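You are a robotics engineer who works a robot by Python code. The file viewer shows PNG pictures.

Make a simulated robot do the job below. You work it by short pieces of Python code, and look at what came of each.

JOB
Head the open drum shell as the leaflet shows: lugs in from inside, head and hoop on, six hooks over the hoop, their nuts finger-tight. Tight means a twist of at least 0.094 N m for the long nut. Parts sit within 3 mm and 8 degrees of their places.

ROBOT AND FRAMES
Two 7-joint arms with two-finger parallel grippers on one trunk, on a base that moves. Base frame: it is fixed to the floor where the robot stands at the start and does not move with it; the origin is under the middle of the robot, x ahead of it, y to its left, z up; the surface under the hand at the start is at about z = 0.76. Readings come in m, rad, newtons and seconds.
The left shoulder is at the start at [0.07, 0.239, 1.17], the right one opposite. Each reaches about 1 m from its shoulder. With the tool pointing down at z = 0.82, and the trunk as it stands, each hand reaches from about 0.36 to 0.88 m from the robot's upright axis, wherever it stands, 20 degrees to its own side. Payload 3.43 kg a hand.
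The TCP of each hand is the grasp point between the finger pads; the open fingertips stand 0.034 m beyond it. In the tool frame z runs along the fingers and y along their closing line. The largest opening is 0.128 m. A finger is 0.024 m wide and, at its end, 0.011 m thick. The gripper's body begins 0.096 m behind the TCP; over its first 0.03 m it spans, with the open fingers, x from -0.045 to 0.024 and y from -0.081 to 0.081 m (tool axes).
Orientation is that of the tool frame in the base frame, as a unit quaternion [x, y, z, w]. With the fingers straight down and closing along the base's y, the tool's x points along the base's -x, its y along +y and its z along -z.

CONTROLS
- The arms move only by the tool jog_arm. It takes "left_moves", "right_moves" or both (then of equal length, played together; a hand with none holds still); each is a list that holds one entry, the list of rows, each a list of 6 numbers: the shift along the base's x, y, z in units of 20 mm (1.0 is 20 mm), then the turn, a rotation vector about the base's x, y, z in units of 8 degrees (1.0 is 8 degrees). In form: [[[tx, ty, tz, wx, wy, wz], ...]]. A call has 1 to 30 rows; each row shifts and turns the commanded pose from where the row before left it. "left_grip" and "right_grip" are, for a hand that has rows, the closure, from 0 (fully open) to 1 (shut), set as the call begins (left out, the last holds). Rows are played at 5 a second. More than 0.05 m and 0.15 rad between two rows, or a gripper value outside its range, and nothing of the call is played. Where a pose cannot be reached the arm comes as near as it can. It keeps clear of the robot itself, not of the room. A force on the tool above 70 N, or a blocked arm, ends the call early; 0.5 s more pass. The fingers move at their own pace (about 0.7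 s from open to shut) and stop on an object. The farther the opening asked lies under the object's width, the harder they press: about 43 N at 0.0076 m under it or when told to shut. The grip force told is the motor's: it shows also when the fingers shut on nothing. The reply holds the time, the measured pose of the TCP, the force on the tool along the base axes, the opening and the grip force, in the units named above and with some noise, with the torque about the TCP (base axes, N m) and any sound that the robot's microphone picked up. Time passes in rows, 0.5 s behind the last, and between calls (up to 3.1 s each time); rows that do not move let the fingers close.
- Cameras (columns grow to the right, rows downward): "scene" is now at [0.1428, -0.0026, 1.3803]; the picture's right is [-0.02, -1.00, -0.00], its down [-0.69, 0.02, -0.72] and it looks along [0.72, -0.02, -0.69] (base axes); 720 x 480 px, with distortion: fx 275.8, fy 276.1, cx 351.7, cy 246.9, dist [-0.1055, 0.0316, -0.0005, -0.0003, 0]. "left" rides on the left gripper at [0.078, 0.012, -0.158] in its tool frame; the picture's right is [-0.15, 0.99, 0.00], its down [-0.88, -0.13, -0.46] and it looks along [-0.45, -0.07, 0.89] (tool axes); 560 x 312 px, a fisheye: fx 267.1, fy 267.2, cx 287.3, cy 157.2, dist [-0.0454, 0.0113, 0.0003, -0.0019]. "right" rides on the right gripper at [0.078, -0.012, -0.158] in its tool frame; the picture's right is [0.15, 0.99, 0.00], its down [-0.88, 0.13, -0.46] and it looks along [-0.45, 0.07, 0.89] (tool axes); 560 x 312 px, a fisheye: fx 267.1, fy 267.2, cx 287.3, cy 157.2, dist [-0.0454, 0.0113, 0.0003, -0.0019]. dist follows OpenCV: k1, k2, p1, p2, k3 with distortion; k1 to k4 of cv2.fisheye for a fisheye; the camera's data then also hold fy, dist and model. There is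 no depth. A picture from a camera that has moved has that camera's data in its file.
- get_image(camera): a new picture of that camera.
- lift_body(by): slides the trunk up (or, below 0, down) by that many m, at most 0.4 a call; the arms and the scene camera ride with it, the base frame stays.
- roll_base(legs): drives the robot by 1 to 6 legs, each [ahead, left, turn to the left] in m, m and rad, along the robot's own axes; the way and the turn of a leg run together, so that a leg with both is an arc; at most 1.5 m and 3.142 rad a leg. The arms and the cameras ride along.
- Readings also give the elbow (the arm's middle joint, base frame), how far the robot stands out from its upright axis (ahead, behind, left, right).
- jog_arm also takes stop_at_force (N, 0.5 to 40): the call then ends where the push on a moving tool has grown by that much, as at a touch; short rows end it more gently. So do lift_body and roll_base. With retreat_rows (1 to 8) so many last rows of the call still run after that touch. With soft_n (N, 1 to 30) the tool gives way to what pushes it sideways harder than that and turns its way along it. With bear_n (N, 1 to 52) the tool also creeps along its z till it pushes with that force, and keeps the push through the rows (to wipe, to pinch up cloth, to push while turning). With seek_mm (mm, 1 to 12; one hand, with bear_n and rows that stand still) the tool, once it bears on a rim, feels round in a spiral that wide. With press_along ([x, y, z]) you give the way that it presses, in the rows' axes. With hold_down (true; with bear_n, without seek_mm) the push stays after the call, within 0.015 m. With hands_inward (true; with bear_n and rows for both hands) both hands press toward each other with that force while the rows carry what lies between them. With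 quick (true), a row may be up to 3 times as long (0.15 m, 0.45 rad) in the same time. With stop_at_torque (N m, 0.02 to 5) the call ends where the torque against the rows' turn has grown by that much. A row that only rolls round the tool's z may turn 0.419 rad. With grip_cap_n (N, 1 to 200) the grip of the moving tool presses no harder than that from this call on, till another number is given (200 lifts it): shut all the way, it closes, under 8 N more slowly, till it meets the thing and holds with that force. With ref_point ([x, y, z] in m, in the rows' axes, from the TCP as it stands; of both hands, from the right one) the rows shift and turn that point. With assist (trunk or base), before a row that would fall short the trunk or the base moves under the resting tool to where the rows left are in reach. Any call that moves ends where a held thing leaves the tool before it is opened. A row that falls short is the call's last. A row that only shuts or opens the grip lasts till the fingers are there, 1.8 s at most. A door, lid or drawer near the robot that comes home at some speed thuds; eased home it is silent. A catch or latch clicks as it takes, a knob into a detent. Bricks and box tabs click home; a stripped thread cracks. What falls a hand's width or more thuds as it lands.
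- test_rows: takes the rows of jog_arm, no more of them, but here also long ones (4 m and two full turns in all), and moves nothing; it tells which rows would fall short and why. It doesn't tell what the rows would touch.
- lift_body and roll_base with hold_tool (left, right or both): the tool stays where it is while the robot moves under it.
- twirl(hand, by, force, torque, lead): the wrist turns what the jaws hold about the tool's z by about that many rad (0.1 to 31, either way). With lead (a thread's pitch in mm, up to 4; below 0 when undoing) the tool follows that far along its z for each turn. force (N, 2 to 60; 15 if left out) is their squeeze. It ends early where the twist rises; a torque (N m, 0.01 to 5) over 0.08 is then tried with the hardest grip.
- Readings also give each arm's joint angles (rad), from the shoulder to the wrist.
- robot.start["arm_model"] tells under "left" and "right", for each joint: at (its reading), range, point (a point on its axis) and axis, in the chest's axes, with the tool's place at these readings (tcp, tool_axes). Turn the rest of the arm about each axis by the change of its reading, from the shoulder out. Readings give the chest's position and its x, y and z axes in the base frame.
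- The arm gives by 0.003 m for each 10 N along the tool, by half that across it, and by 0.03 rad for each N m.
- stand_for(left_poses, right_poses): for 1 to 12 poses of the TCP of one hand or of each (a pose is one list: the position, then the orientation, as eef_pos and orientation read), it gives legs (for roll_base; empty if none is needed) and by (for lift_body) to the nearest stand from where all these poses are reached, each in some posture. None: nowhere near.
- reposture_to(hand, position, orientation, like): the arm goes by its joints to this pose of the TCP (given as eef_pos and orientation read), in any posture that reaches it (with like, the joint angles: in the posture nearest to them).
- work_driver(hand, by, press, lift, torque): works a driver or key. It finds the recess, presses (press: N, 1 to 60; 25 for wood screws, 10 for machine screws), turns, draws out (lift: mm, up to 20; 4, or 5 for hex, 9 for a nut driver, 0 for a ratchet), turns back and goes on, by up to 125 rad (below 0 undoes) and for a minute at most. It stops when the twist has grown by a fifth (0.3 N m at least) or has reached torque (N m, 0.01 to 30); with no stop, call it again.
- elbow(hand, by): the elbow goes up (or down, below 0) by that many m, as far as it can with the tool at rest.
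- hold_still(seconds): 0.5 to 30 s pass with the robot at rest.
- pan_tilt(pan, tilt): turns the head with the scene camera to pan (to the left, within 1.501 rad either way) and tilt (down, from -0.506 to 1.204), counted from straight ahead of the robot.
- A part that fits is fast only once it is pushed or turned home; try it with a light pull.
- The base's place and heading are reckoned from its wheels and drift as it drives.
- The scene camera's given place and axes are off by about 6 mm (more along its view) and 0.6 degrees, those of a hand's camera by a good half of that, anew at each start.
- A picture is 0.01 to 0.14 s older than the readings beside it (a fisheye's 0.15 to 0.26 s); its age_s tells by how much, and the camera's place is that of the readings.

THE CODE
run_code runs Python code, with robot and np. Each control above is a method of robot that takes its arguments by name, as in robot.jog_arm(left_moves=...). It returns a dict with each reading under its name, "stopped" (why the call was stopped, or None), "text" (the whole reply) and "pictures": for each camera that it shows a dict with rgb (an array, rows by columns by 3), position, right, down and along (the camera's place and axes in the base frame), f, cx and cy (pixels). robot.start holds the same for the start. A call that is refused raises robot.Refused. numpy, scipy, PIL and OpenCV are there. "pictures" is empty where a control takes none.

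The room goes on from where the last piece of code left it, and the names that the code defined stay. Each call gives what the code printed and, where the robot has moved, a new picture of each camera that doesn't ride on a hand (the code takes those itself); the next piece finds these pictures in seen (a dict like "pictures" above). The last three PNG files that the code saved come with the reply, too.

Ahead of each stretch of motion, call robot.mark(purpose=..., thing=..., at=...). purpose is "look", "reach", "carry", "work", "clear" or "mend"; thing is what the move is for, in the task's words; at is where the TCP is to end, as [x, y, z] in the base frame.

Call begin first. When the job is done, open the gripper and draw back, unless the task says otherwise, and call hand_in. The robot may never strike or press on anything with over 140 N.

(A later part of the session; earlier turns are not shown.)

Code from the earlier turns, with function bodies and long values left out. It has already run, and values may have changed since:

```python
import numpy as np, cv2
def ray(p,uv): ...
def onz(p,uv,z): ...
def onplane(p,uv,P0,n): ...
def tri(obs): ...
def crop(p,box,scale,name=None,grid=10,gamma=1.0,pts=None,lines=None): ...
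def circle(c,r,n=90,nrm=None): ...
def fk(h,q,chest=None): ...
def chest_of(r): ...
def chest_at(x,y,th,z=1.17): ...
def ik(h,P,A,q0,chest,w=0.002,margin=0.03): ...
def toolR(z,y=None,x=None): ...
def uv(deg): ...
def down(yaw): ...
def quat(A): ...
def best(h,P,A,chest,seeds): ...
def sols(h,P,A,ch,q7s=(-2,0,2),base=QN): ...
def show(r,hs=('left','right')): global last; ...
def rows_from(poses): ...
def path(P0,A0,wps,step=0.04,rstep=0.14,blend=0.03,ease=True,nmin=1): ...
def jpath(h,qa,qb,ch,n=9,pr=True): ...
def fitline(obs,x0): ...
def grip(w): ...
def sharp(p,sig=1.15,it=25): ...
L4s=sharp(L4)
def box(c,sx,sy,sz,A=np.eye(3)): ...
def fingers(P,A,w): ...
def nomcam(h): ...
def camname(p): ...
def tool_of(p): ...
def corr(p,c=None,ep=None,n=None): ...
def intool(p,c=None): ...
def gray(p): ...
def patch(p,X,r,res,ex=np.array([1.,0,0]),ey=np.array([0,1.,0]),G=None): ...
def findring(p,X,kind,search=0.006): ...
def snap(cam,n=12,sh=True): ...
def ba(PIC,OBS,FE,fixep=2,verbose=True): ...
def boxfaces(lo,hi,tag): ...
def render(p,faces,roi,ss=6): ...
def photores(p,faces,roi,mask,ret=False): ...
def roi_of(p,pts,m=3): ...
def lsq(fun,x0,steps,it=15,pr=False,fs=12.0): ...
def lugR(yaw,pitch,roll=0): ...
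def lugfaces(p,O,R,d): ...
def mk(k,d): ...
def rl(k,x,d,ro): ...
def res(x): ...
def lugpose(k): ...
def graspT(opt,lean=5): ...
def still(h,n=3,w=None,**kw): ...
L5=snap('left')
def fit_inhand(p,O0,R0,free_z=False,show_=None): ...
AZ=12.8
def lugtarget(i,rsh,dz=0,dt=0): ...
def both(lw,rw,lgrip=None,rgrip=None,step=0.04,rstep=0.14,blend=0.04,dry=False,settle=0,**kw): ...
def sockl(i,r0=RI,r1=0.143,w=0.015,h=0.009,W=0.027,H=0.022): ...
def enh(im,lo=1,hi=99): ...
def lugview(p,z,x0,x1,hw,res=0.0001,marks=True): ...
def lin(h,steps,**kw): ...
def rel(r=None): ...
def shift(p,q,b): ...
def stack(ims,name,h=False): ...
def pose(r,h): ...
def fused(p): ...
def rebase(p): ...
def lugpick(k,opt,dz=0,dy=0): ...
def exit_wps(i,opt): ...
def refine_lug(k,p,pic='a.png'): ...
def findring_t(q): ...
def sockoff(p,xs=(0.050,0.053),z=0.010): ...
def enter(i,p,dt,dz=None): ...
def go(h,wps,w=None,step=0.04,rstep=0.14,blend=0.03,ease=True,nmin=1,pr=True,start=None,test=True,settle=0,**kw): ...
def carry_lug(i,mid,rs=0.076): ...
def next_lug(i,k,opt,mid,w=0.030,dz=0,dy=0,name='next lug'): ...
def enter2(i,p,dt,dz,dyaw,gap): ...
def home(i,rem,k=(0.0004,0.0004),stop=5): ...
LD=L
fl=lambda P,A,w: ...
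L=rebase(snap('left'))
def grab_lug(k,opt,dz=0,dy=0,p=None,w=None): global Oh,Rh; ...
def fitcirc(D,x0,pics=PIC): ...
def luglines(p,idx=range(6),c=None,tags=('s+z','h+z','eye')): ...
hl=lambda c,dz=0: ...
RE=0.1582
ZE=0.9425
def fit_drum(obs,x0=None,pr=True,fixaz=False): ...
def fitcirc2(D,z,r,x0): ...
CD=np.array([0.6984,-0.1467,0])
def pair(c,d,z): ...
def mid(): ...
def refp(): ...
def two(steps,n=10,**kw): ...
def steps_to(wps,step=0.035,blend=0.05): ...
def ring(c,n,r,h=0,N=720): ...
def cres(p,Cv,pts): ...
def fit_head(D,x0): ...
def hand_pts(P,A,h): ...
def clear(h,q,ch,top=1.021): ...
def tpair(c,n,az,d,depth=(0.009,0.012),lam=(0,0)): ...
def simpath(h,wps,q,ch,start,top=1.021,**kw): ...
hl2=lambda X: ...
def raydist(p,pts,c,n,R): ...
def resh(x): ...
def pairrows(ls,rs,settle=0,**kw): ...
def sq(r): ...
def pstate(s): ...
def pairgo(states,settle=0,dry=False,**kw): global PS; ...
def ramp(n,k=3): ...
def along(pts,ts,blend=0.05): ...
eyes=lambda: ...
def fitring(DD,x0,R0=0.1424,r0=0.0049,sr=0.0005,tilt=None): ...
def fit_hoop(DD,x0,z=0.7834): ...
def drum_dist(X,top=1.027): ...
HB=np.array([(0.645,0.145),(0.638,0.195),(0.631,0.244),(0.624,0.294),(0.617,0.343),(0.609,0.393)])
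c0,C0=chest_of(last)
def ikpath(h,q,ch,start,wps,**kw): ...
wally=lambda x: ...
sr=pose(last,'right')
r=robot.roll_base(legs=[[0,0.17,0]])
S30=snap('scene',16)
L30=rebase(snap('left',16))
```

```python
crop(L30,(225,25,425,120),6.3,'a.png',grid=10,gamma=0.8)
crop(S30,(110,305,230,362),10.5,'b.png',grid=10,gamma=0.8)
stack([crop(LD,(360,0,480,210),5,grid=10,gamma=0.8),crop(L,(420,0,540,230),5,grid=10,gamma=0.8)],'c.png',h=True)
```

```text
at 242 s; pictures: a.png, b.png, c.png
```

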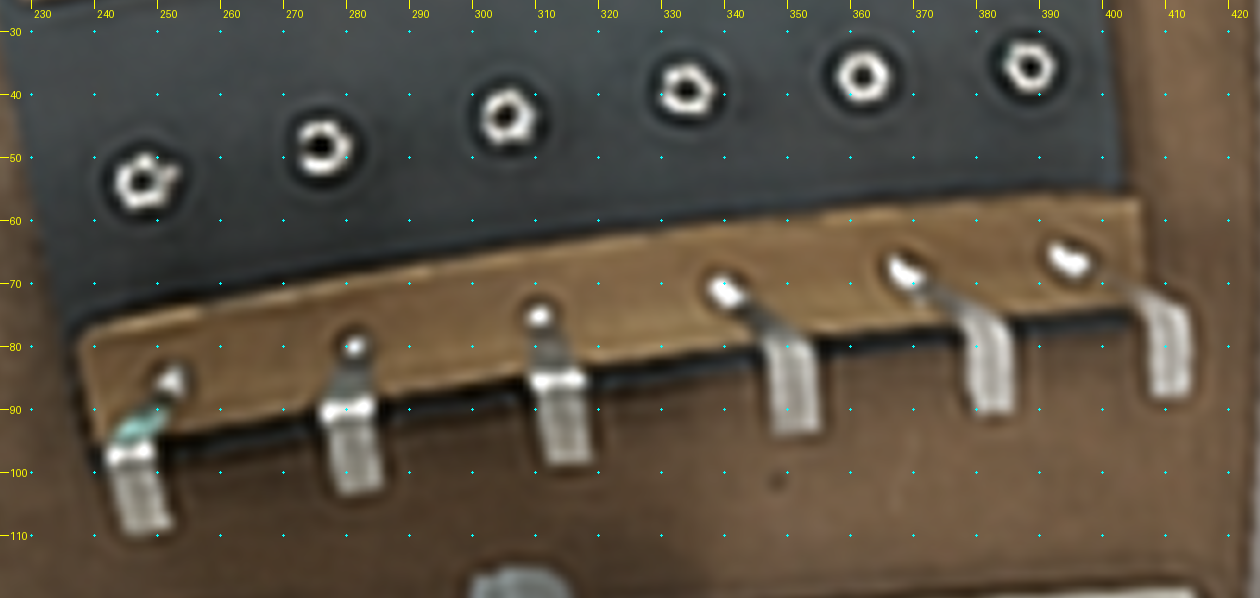

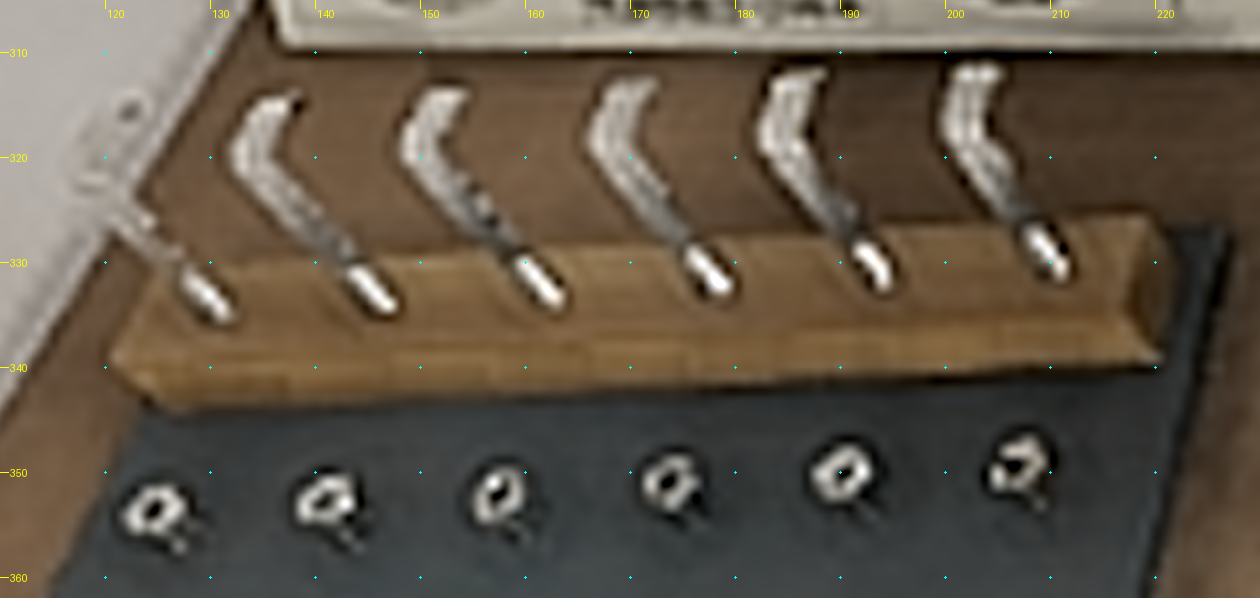

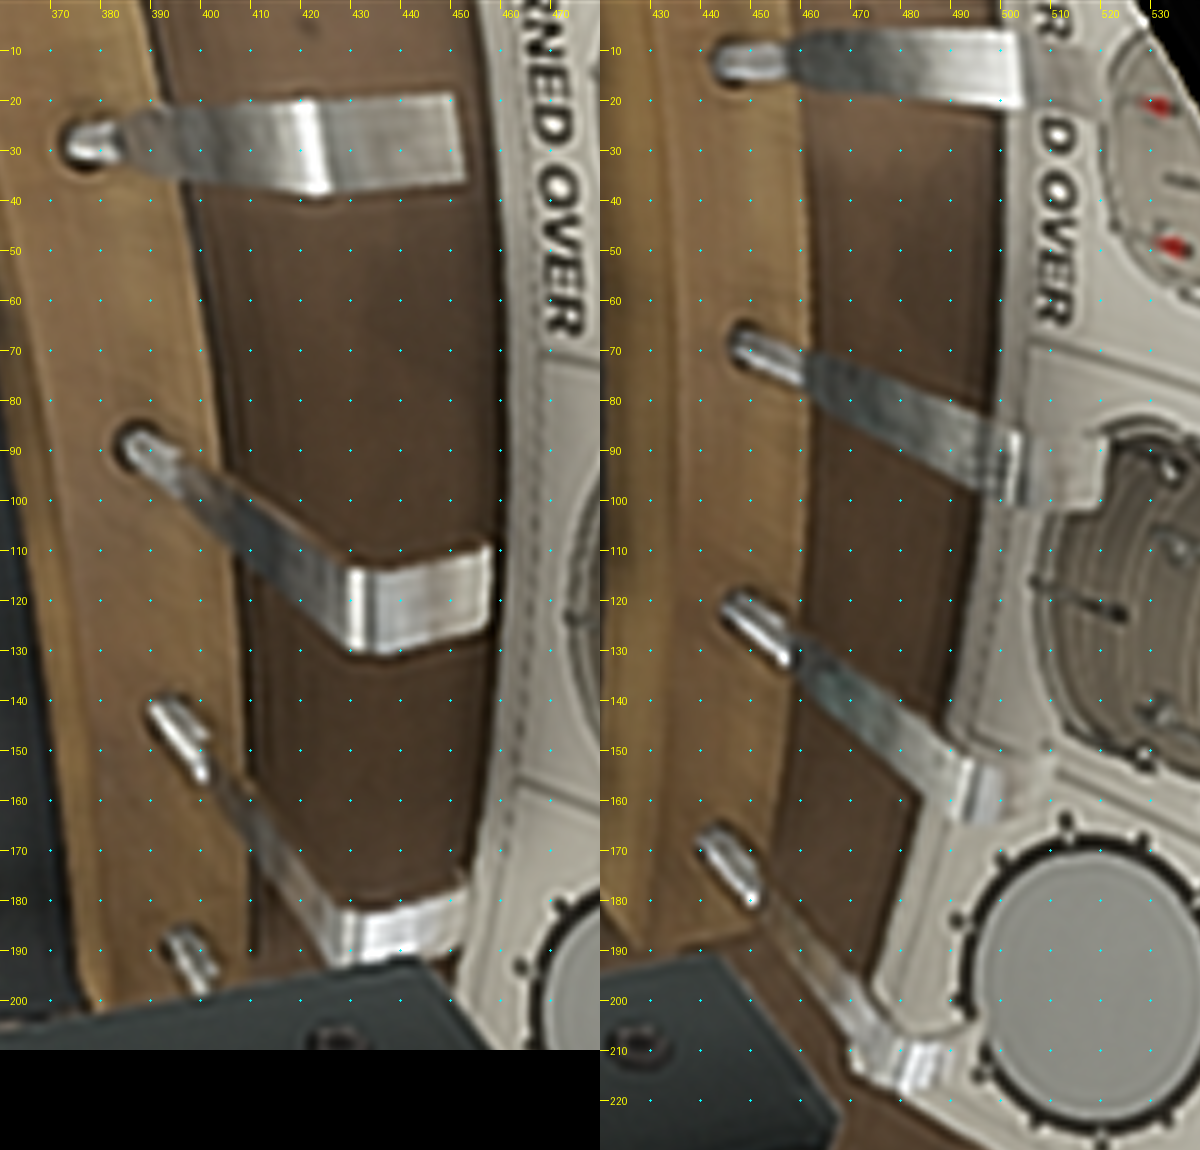

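```python
tipL=[(248.8,110),(282.3,103.3),(315.3,98.8),(351.4,94),(382.4,90.6),(410.9,88.2)]
tipS=[(203,310.8),(186.3,311.4),(170,312.3),(152.5,313.2),(136.3,314)]
bendL=[(245.7,96),(280,89.3),(313.6,84.5),(350.3,79.5),(381.7,76),(410,73.7)]
bendS=[(201.8,317.5),(184.5,318.3),(168.3,318.8),(150.3,319.3),(134.2,320.2)]
baseL=[(252.3,84.8),(281.3,79.3),(310.3,74.5),(339.2,70.3),(367.5,67.5),(393.3,65.7)]
baseS=[(210.7,330.5),(194,331.7),(178.7,332.3),(162.8,333.2),(146.8,334),(131.2,334.8)]
nutL=[(247.5,53.7),(276,48.2),(305.4,43.3),(334,39.2),(362,37.1),(388.5,35.7)]
nutS=[(207,349.4),(190.2,350),(173.8,351),(157.5,352.1),(141,352.7),(124.7,353.5)]
for nm,a,b in(('tip',tipL,tipS),('bend',bendL,bendS),('base',baseL,baseS),('nut',nutL,nutS)):
    for u1,u2 in zip(a,b): X,e=tri([(L30,u1),(S30,u2)]); print(nm,X,e)
print('older pair'); 
for nm,u1,u2 in (('tip4a',(450.7,18.7),(517,7)),('tip3a',(458,108.8),(521,87.5)),('tip3b',(458.3,125.5),(519.5,102)),('base3',(387,88.5),(448.5,68)),('base4',(377,29.5),(446,12.3)),('base2',(392.5,142),(447.5,121)),('rod3',(397,97),(460,74)),('rod4',(384,28),(457.5,12.3)),('bend3a',(430,113.3),(502,86))):
    X,e=tri([(LD,u1),(L,u2)]); print(nm,X,e)
fit_drum([(S30,2,(247.7,328),1),(S30,3,(305.5,351.5),1),(S30,4,(359.5,314),1),(L30,2,(108.7,79.3),1),(L30,1,(150.5,177.7),1)],fixaz=True)
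```

```text
tip [0.6708 0.1515 0.8727] [[0.2, -0.8], [0.2, -0.4]]
tip [0.6624 0.2006 0.8734] [[0.1, -0.2], [0.1, -0.1]]
tip [0.6552 0.2485 0.8736] [[0.3, -0.6], [0.2, -0.3]]
tip [0.6474 0.302  0.8722] [[0.3, -0.5], [0.2, -0.2]]
tip [0.6398 0.3508 0.8721] [[0.4, -0.6], [0.3, -0.3]]
bend [0.6506 0.1475 0.8691] [[0.2, -0.5], [0.2, -0.3]]
bend [0.6422 0.1976 0.8694] [[0.1, -0.3], [0.1, -0.1]]
bend [0.6356 0.2458 0.8692] [[0.1, -0.1], [0.0, -0.1]]
bend [0.6272 0.2991 0.8701] [[-0.2, 0.3], [-0.2, 0.1]]
bend [0.6195 0.3479 0.8692] [[-0.3, 0.4], [-0.3, 0.2]]
base [0.649  0.1484 0.7973] [[0.0, -0.0], [0.0, -0.0]]
base [0.6399 0.1985 0.798 ] [[0.2, -0.4], [0.2, -0.2]]
base [0.6327 0.2473 0.7967] [[-0.0, 0.1], [-0.0, 0.0]]
base [0.6243 0.2969 0.7965] [[-0.1, 0.1], [-0.1, 0.1]]
base [0.6167 0.348  0.7955] [[-0.1, 0.1], [-0.1, 0.0]]
base [0.6094 0.3979 0.7945] [[0.0, -0.1], [0.0, -0.0]]
nut [0.5946 0.1409 0.7854] [[0.1, -0.2], [0.1, -0.1]]
nut [0.5867 0.1901 0.7868] [[0.1, -0.2], [0.1, -0.1]]
nut [0.5786 0.2398 0.7853] [[0.1, -0.1], [0.1, -0.1]]
nut [0.5699 0.2891 0.7845] [[0.0, -0.1], [0.1, -0.0]]
nut [0.5626 0.3392 0.7844] [[0.1, -0.2], [0.1, -0.1]]
nut [0.555 0.39  0.783] [[0.1, -0.1], [0.1, -0.0]]
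older pair
tip4a [0.6495 0.3077 0.8661] [[-1.8, -2.8], [1.2, 2.5]]
tip3a [0.6546 0.2519 0.8719] [[-0.1, -0.1], [0.1, 0.1]]
tip3b [0.6566 0.241  0.8718] [[-0.2, -0.4], [0.2, 0.4]]
base3 [0.6322 0.2474 0.8   ] [[-0.1, -0.3], [0.1, 0.2]]
base4 [0.6241 0.2964 0.8019] [[-0.3, -0.5], [0.2, 0.5]]
base2 [0.639  0.1991 0.8019] [[0.2, 0.3], [-0.1, -0.3]]
rod3 [0.6338 0.2452 0.8174] [[-0.5, -0.9], [0.4, 0.9]]
rod4 [0.6239 0.2971 0.8194] [[0.2, 0.3], [-0.1, -0.3]]
bend3a [0.6344 0.2491 0.87  ] [[-0.3, -0.6], [0.2, 0.5]]
[ 0.6999 -0.1485 12.7695] [ 0.6 -0.4  0.3 -0.3  0.2 -0.2  1.  -0.8 -0.3  0.1 -0.1]
at 242 s; pictures: none, as the robot has not moved
```

```python
CD=np.array([0.6996,-0.1483,CD[2] if len(CD)>2 else 0]); AZ=12.8
HBASE=np.array([(0.6486,0.1484),(0.6403,0.1983),(0.6325,0.2475),(0.6245,0.297),(0.6168,0.3477),(0.6092,0.3977)])
HTOP=np.array([(0.6506,0.1475),(0.6422,0.1976),(0.6356,0.2458),(0.6272,0.2991),(0.6195,0.3479),(0.6115,0.398)])
HY=8.7
def hookgrasp(k):
    ex=uv(HY); ey=uv(HY+90); b=np.r_[HBASE[k],0]; t=np.r_[HTOP[k],0]
    return ex*(t@ex-0.0065)+ey*(0.7*b@ey+0.3*t@ey)+[0,0,0.8855]
def hookmodel(O,ex,ez,Lh=0.10):
    """O: top of the shank (outer bend), ex toward the tip, ez up"""
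    ey=np.cross(ez,ex); pr=[(0.021,0.002),(0.003,0.002),(0,-0.001),(0,-0.045)]
    Ls=[[O+ex*a+ez*b+s*0.0055*ey for a,b in pr]+[O-ez*0.052+s*0.003*ey,O-ez*Lh+s*0.003*ey] for s in(1,-1)]
    Ls.append([O+ex*0.021+ez*0.002+s*0.0055*ey for s in(1,-1)]); t=np.linspace(0,2*np.pi,20)
    Ls.append([O-ez*Lh+0.003*(np.cos(a)*ex+np.sin(a)*ey) for a in t]); return Ls
Pg=hookgrasp(0); print(Pg)
robot.mark(purpose='reach',thing='hook',at=[float(v) for v in Pg])
r=go('left',[(Pg+[0,0,0.035],down(HY))],settle=2)
L31=rebase(snap('left',16))
def hm(k):
    ez=np.r_[HTOP[k]-HBASE[k],0.073]; ez/=np.linalg.norm(ez); ex=uv(HY)-ez*(uv(HY)@ez); return hookmodel(np.r_[HTOP[k],0.8705],ex,ez,0.073)
stack([crop(L31,(200,0,460,200),4.5,grid=10,gamma=0.8,lines=hm(0)+hm(1)+hm(2)+fl(*fused(L31),last['left_gripper_width']))],'b.png')
```

```text
[0.644  0.1473 0.8855]
t=244.3 stop=None
 left P=[0.6438 0.1475 0.9187] z=[-0.002 -0.002 -1.   ] x=[-0.989 -0.15   0.002] F=[-0.8, 0.3, 0.0] T=[-0.02, 0.01, -0.04] w=0.0316 gf=0.0 q=[0.983, 1.058, -1.236, 1.747, 1.264, -1.436, 0.71] elb=[0.3434, 0.2984, 1.2083]
at 244 s; pictures: scene, b.png
```

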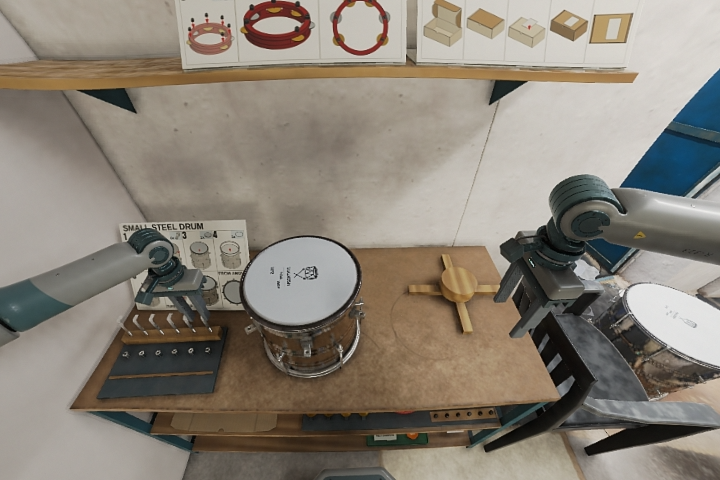

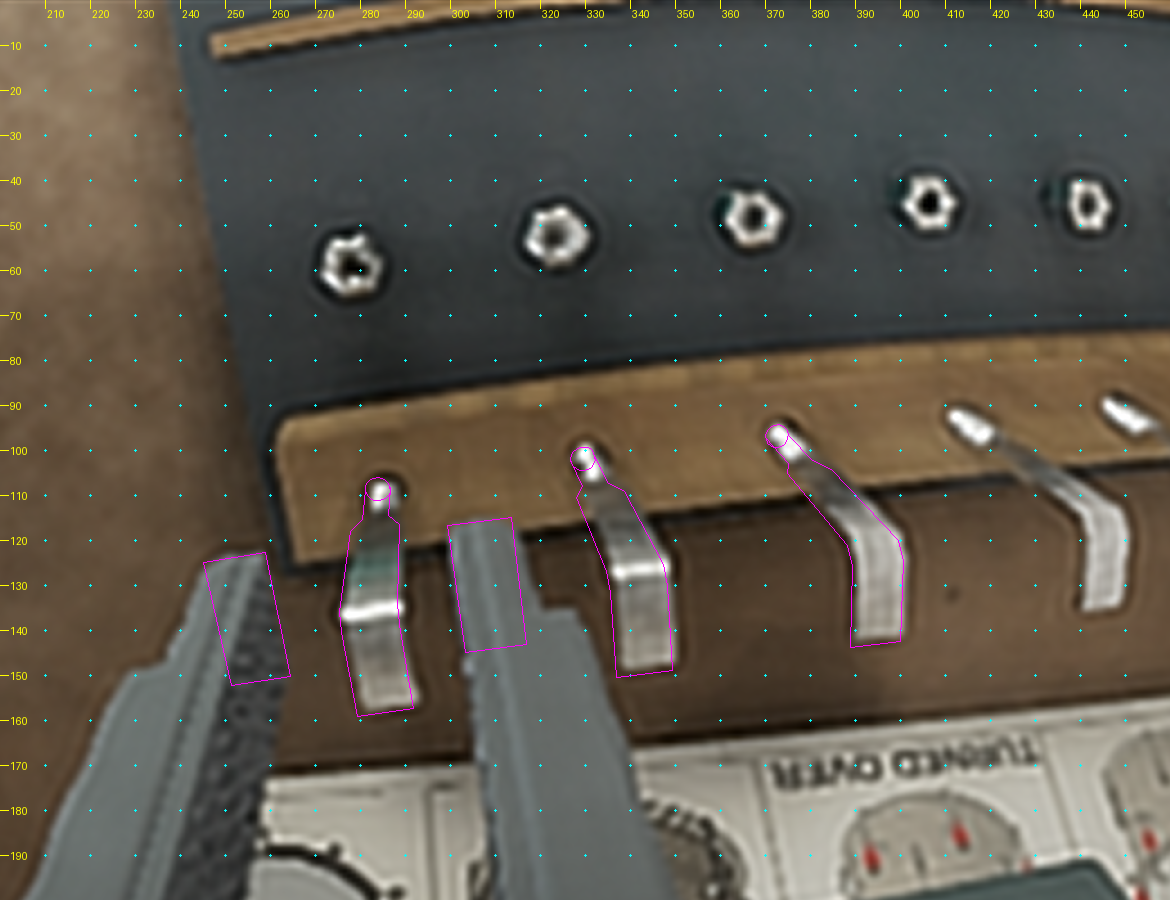

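```python
r=go('left',[(Pg+[0,0.0003,0],down(HY))],step=0.015)
r=still('left',3,w=0.0,grip_cap_n=20)
print(r.get('left_mean force'))
L32=rebase(snap('left',16))
crop(L32,(220,60,380,200),6,'b.png',grid=10,gamma=0.8,lines=hm(0)+hm(1))
```

```text
t=245.6 stop=None
 left P=[0.6434 0.1492 0.8854] z=[-0.004 -0.002 -1.   ] x=[-0.989 -0.15   0.004] F=[-0.5, -0.3, 0.4] T=[-0.02, 0.04, 0.01] w=0.0316 gf=0.1 q=[0.937, 1.035, -1.248, 1.702, 1.229, -1.384, 0.695] elb=[0.3436, 0.2933, 1.1964]
t=247.5 stop=None
 left P=[0.6437 0.1491 0.8853] z=[-0.     0.002 -1.   ] x=[-0.988 -0.154 -0.   ] F=[-0.1, 1.5, 0.5] T=[0.15, 0.01, 0.02] w=0.0092 gf=26.0 q=[0.935, 1.033, -1.248, 1.705, 1.222, -1.386, 0.707] elb=[0.3434, 0.2945, 1.1943]
[0.01, 0.44, 0.1]
at 248 s; pictures: scene, b.png
```

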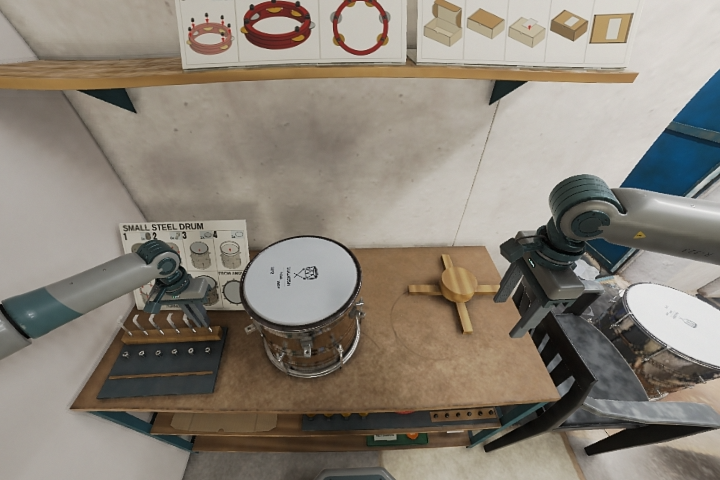

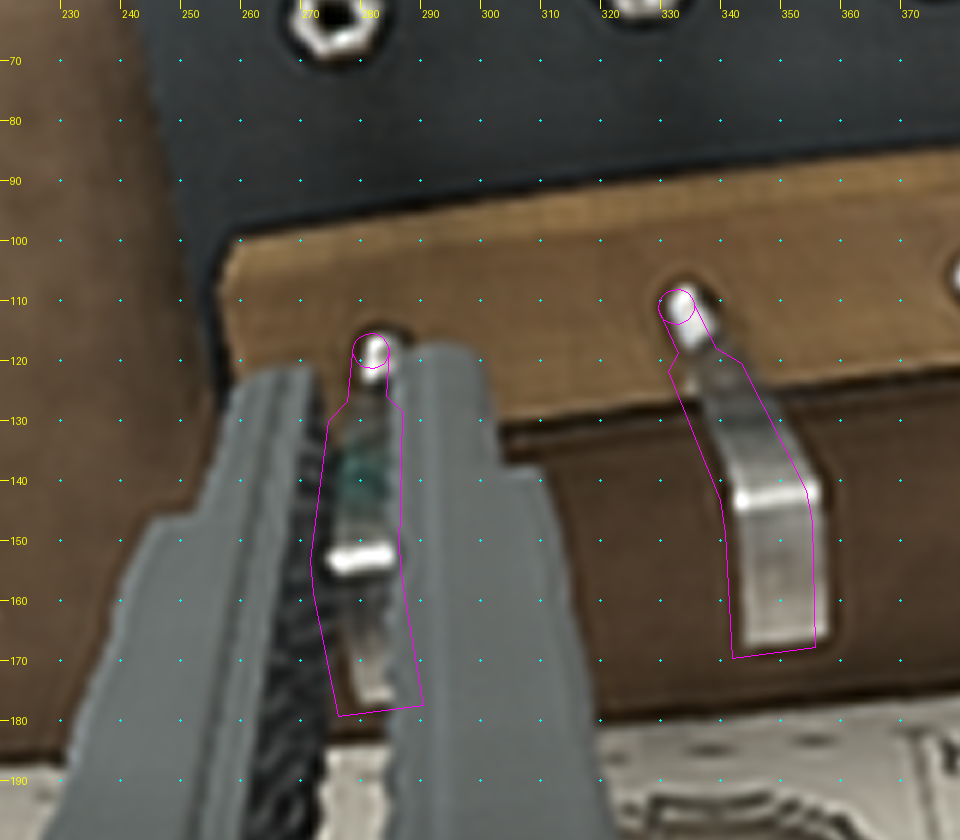

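```python
def eye(i): return np.r_[CD[:2],ZE]+RE*uv(AZ+60*i)
def hover(i,z=1.08,dr=0.004): return np.r_[(eye(i)+dr*uv(AZ+60*i))[:2],z]
P0,A0=pose(last,'left')
robot.mark(purpose='carry',thing='hook',at=[float(v) for v in hover(2,1.042)])
r=go('left',[(P0+[0,0,0.045],None)],step=0.012)
P0,A0=pose(last,'left'); print(last['left_gripper_width'])
r=go('left',[(P0+[0,0,0.03],None),(hover(2,1.08,0.05),down(AZ+120+180)),(hover(2),None)],step=0.035,settle=3)
S33=snap('scene',24); L33=rebase(snap('left',16))
P,A=fused(L33); HM=lambda P,A,Lh=0.10:hookmodel(P+A@[-0.0065,0,0.015],A@np.array([-1,0,-0.022]),A@np.array([-0.022,0,-1]),Lh)
crop(L33,(220,60,350,190),7,'b.png',grid=10,gamma=0.8,lines=eyes())
crop(S33,(210,260,280,345),11,'a.png',grid=10,lines=eyes()+HM(P,A))
```

```text
t=248.9 stop=None
 left P=[0.6432 0.1497 0.9302] z=[ 0.  0. -1.] x=[-0.988 -0.154 -0.   ] F=[0.0, 1.1, -0.7] T=[-0.04, 0.0, -0.01] w=0.0092 gf=25.9 q=[0.986, 1.066, -1.213, 1.761, 1.271, -1.461, 0.716] elb=[0.3422, 0.3002, 1.2135]
0.0092
t=252.5 stop=None
 left P=[ 0.5906 -0.0306  1.0795] z=[ 0.003  0.001 -1.   ] x=[-0.678  0.735 -0.001] F=[0.0, 0.0, -0.6] T=[-0.02, -0.03, -0.01] w=0.0094 gf=26.0 q=[1.25, 0.883, -1.203, 2.206, 1.471, -1.78, 0.349] elb=[0.4286, 0.2615, 1.2468]
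at 252 s; pictures: scene, b.png, a.png
```

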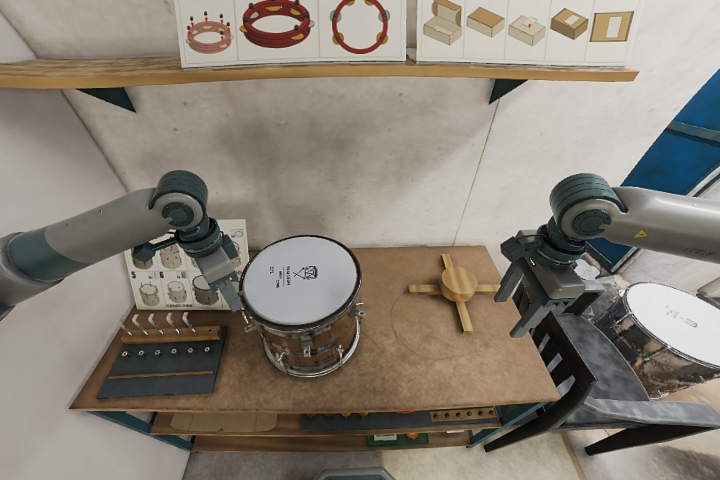

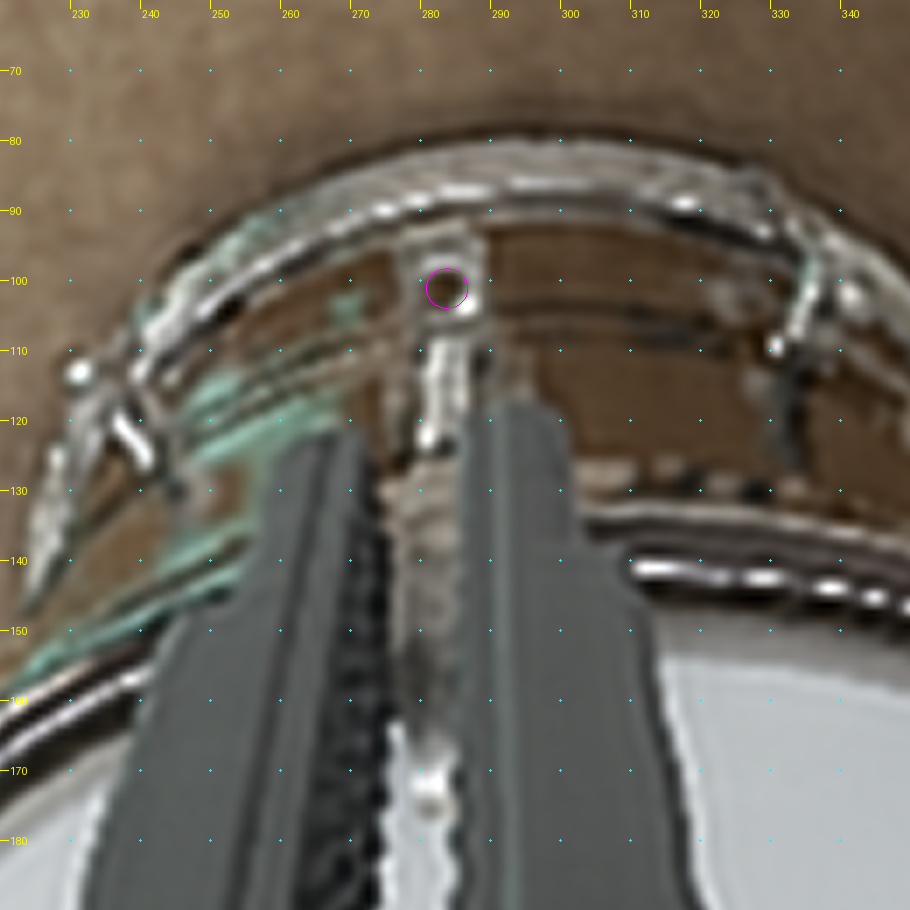

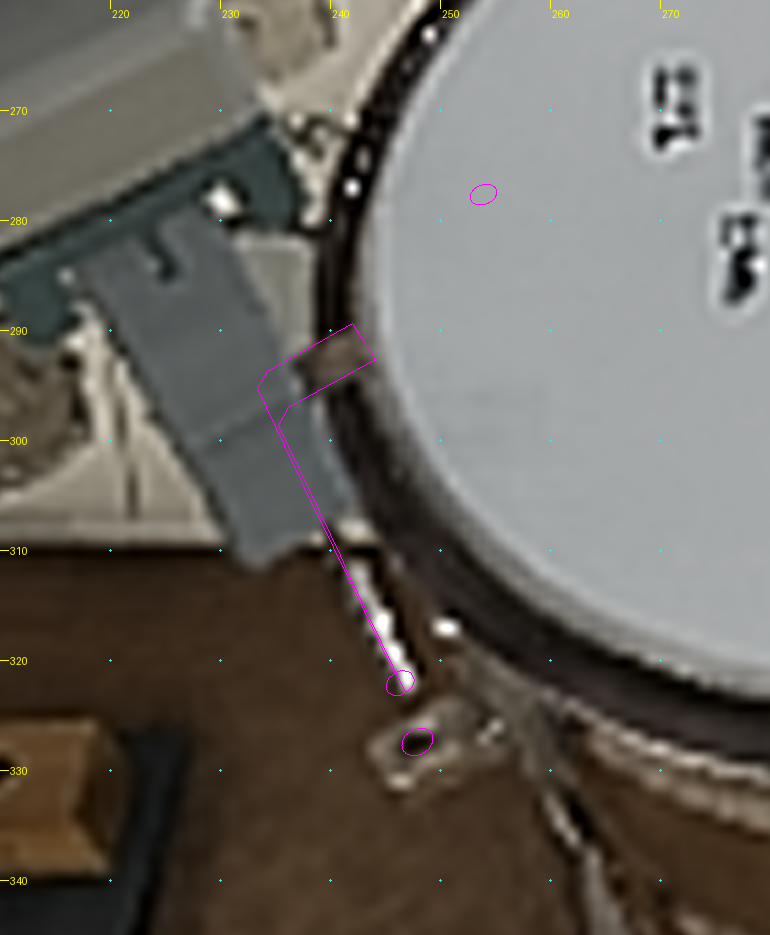

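```python
X,e=tri([(L33,(283.9,110.6)),(S33,(247,322))]); print(X,e,'in tool',A.T@(X-P))
Xe,e=tri([(L33,(283.8,101)),(S33,(247.9,327.4))]); print(Xe,e,eye(2))
for z in (0.962,0.965,0.968): 
    Y=onz(L33,(283.9,110.6),z)[0]; d=Y-onz(L33,(283.8,101),ZE)[0]; print(z,'tool',A.T@(Y-P),'offset radial %.4f tang %.4f'%(d@uv(AZ+120),d@uv(AZ+210)))
crop(L33,(265,88,305,135),18,'b.png',grid=5,gamma=0.9,lines=eyes()+HM(P,A))
```

```text
[ 0.5946 -0.0357  0.9647] [[-0.1, -0.3], [0.1, -0.1]] in tool [-0.0059 -0.0005  0.115 ]
[ 0.592  -0.0321  0.9427] [[0.1, 0.1], [-0.0, 0.1]] [ 0.5921 -0.0322  0.9425]
0.962 tool [-0.0071 -0.0005  0.1177] offset radial -0.0056 tang 0.0006
0.965 tool [-0.0062 -0.0004  0.1147] offset radial -0.0047 tang 0.0004
0.968 tool [-0.0053 -0.0002  0.1117] offset radial -0.0038 tang 0.0002
at 252 s; pictures: b.png
```

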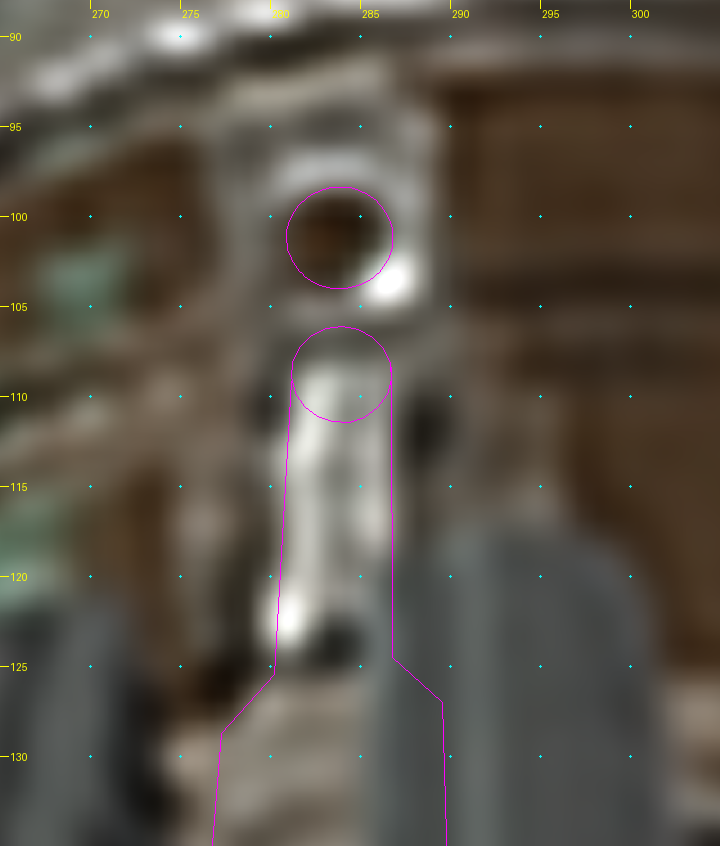

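```python
def feed(d,total=0.042,pre=0.014,f=3.0):
    d=np.array(d,float); st=[d*0.5+[0,0,-pre*0.25],d*0.5+[0,0,-pre*0.3],[0,0,-pre*0.25],[0,0,-pre*0.2]]+[[0,0,-0.002]]*int(round((total-pre)/0.002))
    return lin('left',st,stop_at_force=f)
a=AZ+120
r=feed(0.0042*uv(a)-0.0004*uv(a+90))
S34=snap('scene',16); L34=rebase(snap('left',16)); P,A=fused(L34)
stack([crop(L34,(240,80,330,190),8,grid=10,gamma=0.8,lines=eyes()),crop(S34,(220,275,275,350),11.7,grid=10)],'b.png',h=True)
```

```text
t=256.5 stop=None
 left P=[ 0.5879 -0.0279  1.0385] z=[ 0.002 -0.001 -1.   ] x=[-0.678  0.735 -0.002] F=[0.1, -2.4, 0.4] T=[-0.07, 0.04, -0.01] w=0.0094 gf=25.9 q=[1.175, 0.901, -1.236, 2.201, 1.381, -1.721, 0.319] elb=[0.4141, 0.266, 1.2287]
at 257 s; pictures: scene, b.png
```

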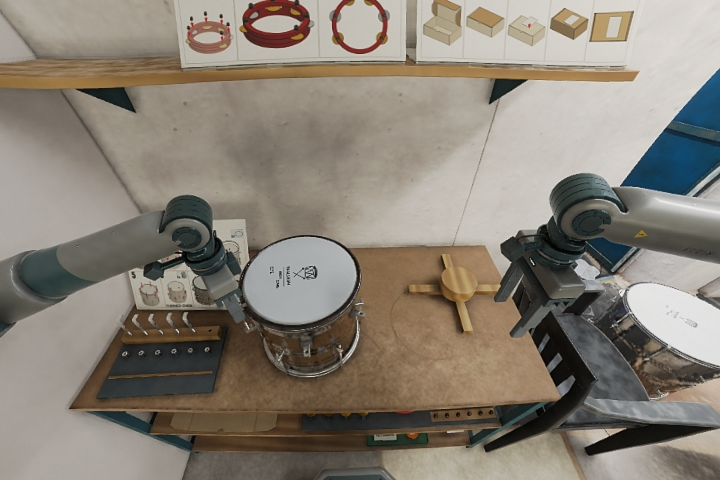

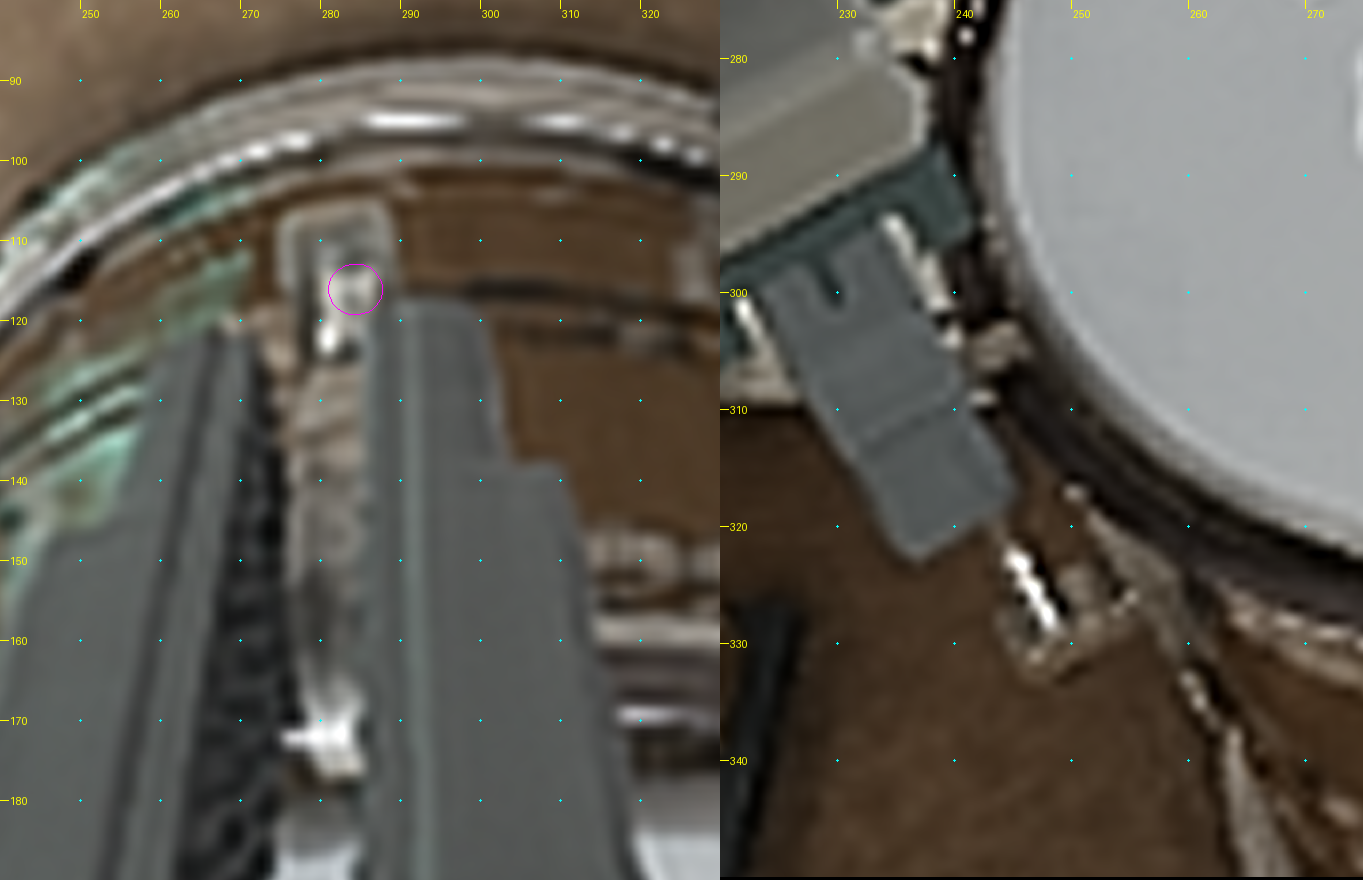

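```python
r=lin('left',[[0,-0.0006,-0.001],[0,-0.0006,-0.001]]+[[0,0,-0.001]]*5,stop_at_force=2.5)
S34=snap('scene',16); L34=rebase(snap('left',16)); P,A=fused(L34)
stack([crop(L34,(240,80,330,190),8,grid=10,gamma=0.8,lines=eyes()),crop(S34,(220,275,275,350),11.7,grid=10)],'b.png',h=True)
```

```text
t=257.6 stop=stopped in row 3 (left hand): the force on the tool changed by as much as was asked; the commanded pose now lies on the row's line, as far along as the tool got
 left P=[ 0.5878 -0.0282  1.0382] z=[ 0.001 -0.003 -1.   ] x=[-0.68   0.733 -0.003] F=[-0.3, -0.3, -1.6] T=[0.03, -0.01, 0.03] w=0.0094 gf=26.1 q=[1.175, 0.897, -1.236, 2.201, 1.379, -1.724, 0.323] elb=[0.4172, 0.2649, 1.2278]
{'stopped in row 3 (left hand)': "the force on the tool changed by as much as was asked; the commanded pose now lies on the row's line, as far along as the tool got"}
at 258 s; pictures: scene, b.png
```

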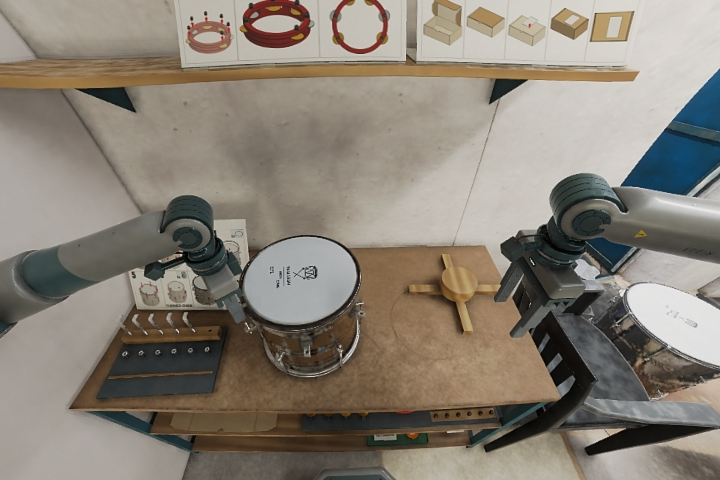

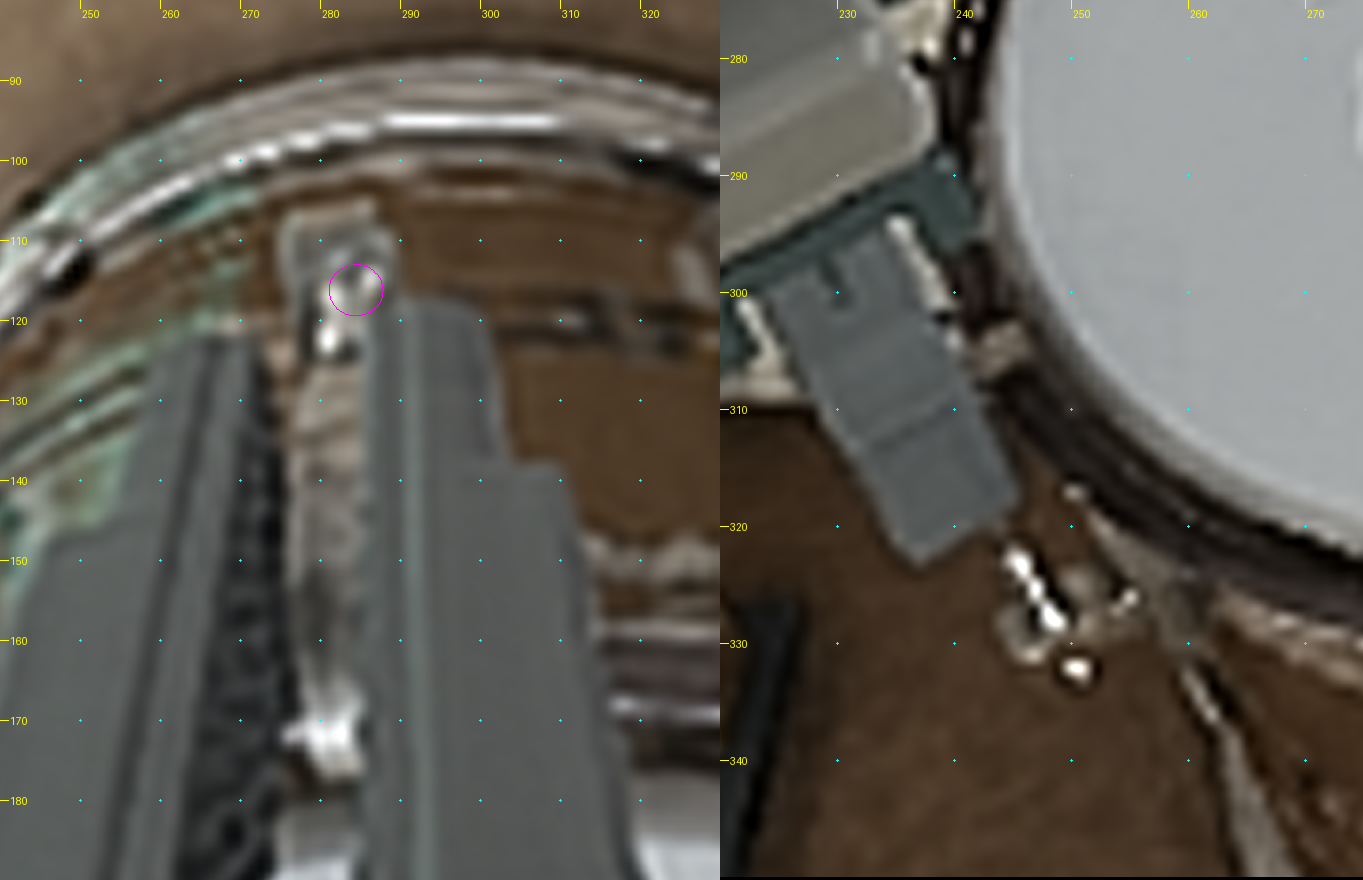

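```python
r=lin('left',[[0,0,-0.001]]*4+[[0,0,0]]*3); print(r['left_mean force'], [k for k in r if 'sound' in k or 'heard' in k], r['text'][-200:])
S34=snap('scene',16); L34=rebase(snap('left',16)); P,A=fused(L34)
stack([crop(L34,(240,80,330,190),8,grid=10,gamma=0.8,lines=eyes()),crop(S34,(220,275,275,350),11.7,grid=10)],'b.png',h=True)
```

```text
t=259.0 stop=None
 left P=[ 0.586  -0.0281  1.0378] z=[ 0.008 -0.008 -1.   ] x=[-0.682  0.732 -0.011] F=[0.2, 2.5, 6.4] T=[-0.09, -0.11, 0.06] w=0.0094 gf=25.8 q=[1.171, 0.899, -1.234, 2.203, 1.375, -1.719, 0.323] elb=[0.4157, 0.2661, 1.229]
[-0.67, 1.38, 6.7] [] ]
chest position: [0.1356, -0.3244, 1.3301]
chest axes: [[0.9949, 0.1006, -0.003], [-0.1006, 0.9949, 0.0002], [0.003, 0.0001, 1.0]]
head pan, tilt: [-0.021, 0.761]
stops so far: 1, the hardest at 75 N
at 259 s; pictures: scene, b.png
```

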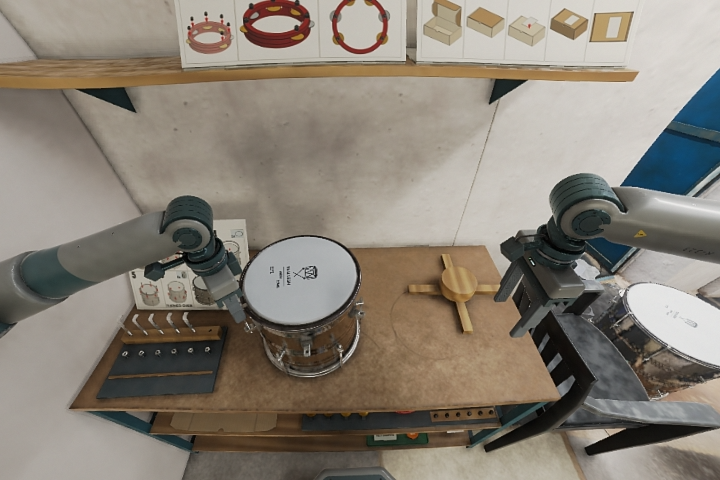

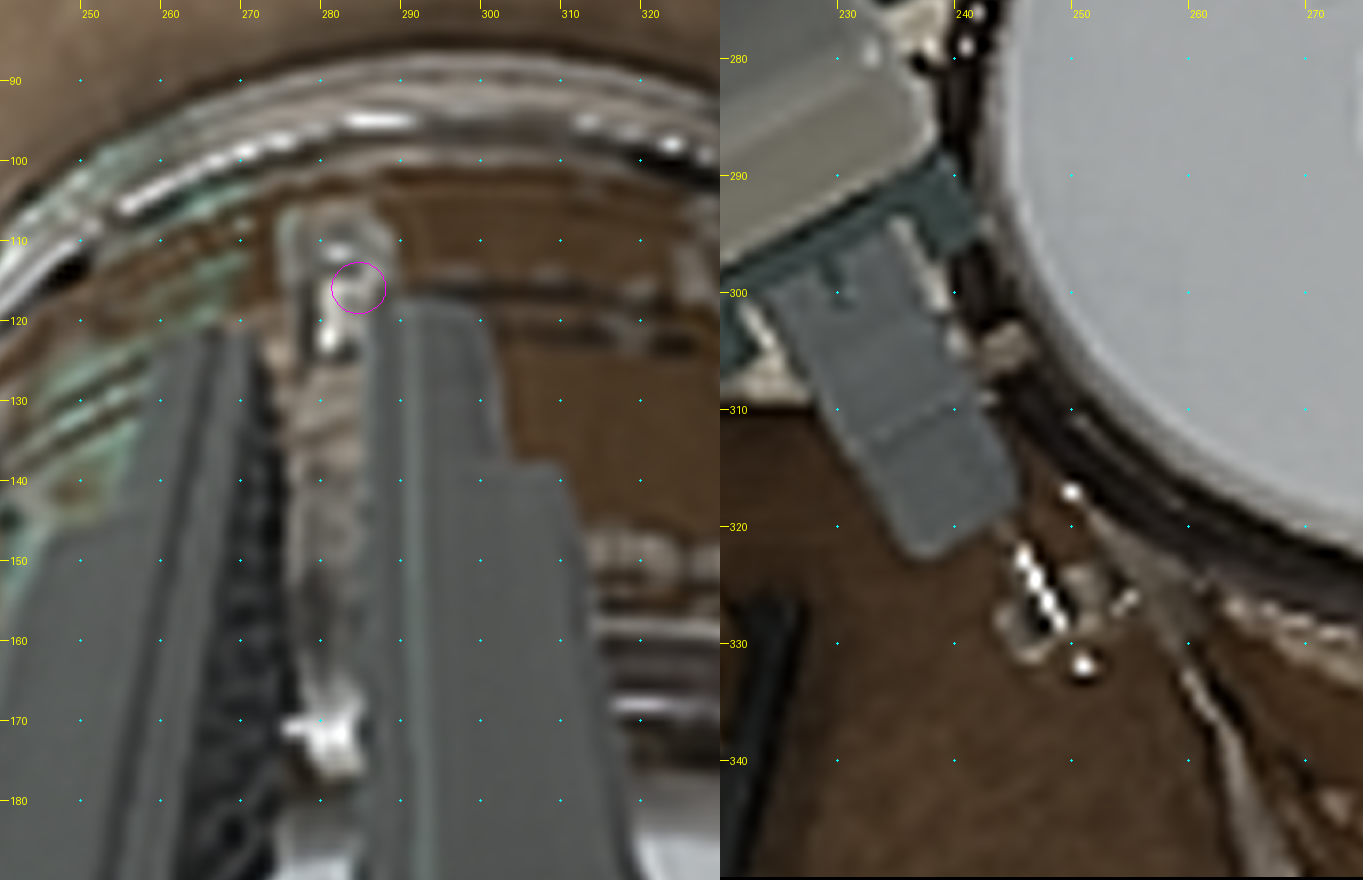

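```python
r=lin('left',[[0,0,0.002],[0,0,0.002],[0,0,0.0012]]+[[0,0,0]]*3); print(r['left_mean force'])
```

```text
t=260.4 stop=None
 left P=[ 0.5882 -0.0282  1.0405] z=[ 0.002 -0.001 -1.   ] x=[-0.68   0.733 -0.002] F=[-0.3, -0.6, -1.0] T=[-0.01, 0.01, 0.02] w=0.0094 gf=26.3 q=[1.176, 0.895, -1.234, 2.203, 1.382, -1.728, 0.326] elb=[0.42, 0.2629, 1.2284]
[-0.08, 0.18, -0.32]
at 260 s; pictures: scene
```

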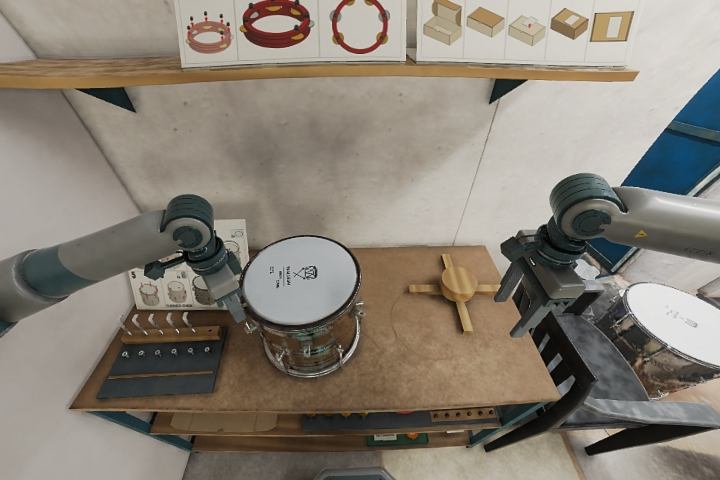

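```python
r=lin('left',[[0,0,-0.0015],[0,0,-0.001]])
robot.mark(purpose='clear',thing='hook',at=[float(v) for v in hover(2,1.06,0.04)])
r=still('left',2,w=0.032)
P0,A0=pose(last,'left'); Pg=hookgrasp(1)
r=go('left',[(P0+0.03*uv(AZ+120)+[0,0,0.012],None)],step=0.015,settle=1)
S35=snap('scene',16); L35=rebase(snap('left',16))
stack([crop(L35,(240,80,330,190),8,grid=10,gamma=0.8,lines=eyes()),crop(S35,(220,275,275,350),11.7,grid=10)],'b.png',h=True)
```

```text
t=261.1 stop=None
 left P=[ 0.5873 -0.028   1.0379] z=[ 0.002 -0.001 -1.   ] x=[-0.68   0.733 -0.002] F=[-0.4, -0.3, 1.5] T=[-0.02, -0.02, 0.03] w=0.0094 gf=26.0 q=[1.173, 0.897, -1.236, 2.203, 1.379, -1.724, 0.325] elb=[0.4171, 0.2596, 1.2269]
t=261.9 stop=None
 left P=[ 0.5877 -0.0281  1.0383] z=[ 0.002 -0.001 -1.   ] x=[-0.68   0.733 -0.002] F=[0.1, 0.2, 0.0] T=[-0.01, -0.03, -0.02] w=0.0325 gf=0.0 q=[1.171, 0.895, -1.236, 2.201, 1.377, -1.724, 0.325] elb=[0.4171, 0.2596, 1.2269]
t=263.3 stop=None
 left P=[ 0.5671 -0.0055  1.0488] z=[ 0.002 -0.001 -1.   ] x=[-0.68   0.733 -0.002] F=[0.2, 0.2, -1.6] T=[0.01, 0.01, 0.02] w=0.0325 gf=0.1 q=[1.171, 0.974, -1.213, 2.257, 1.408, -1.723, 0.305] elb=[0.391, 0.2875, 1.2355]
at 263 s; pictures: scene, b.png
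```

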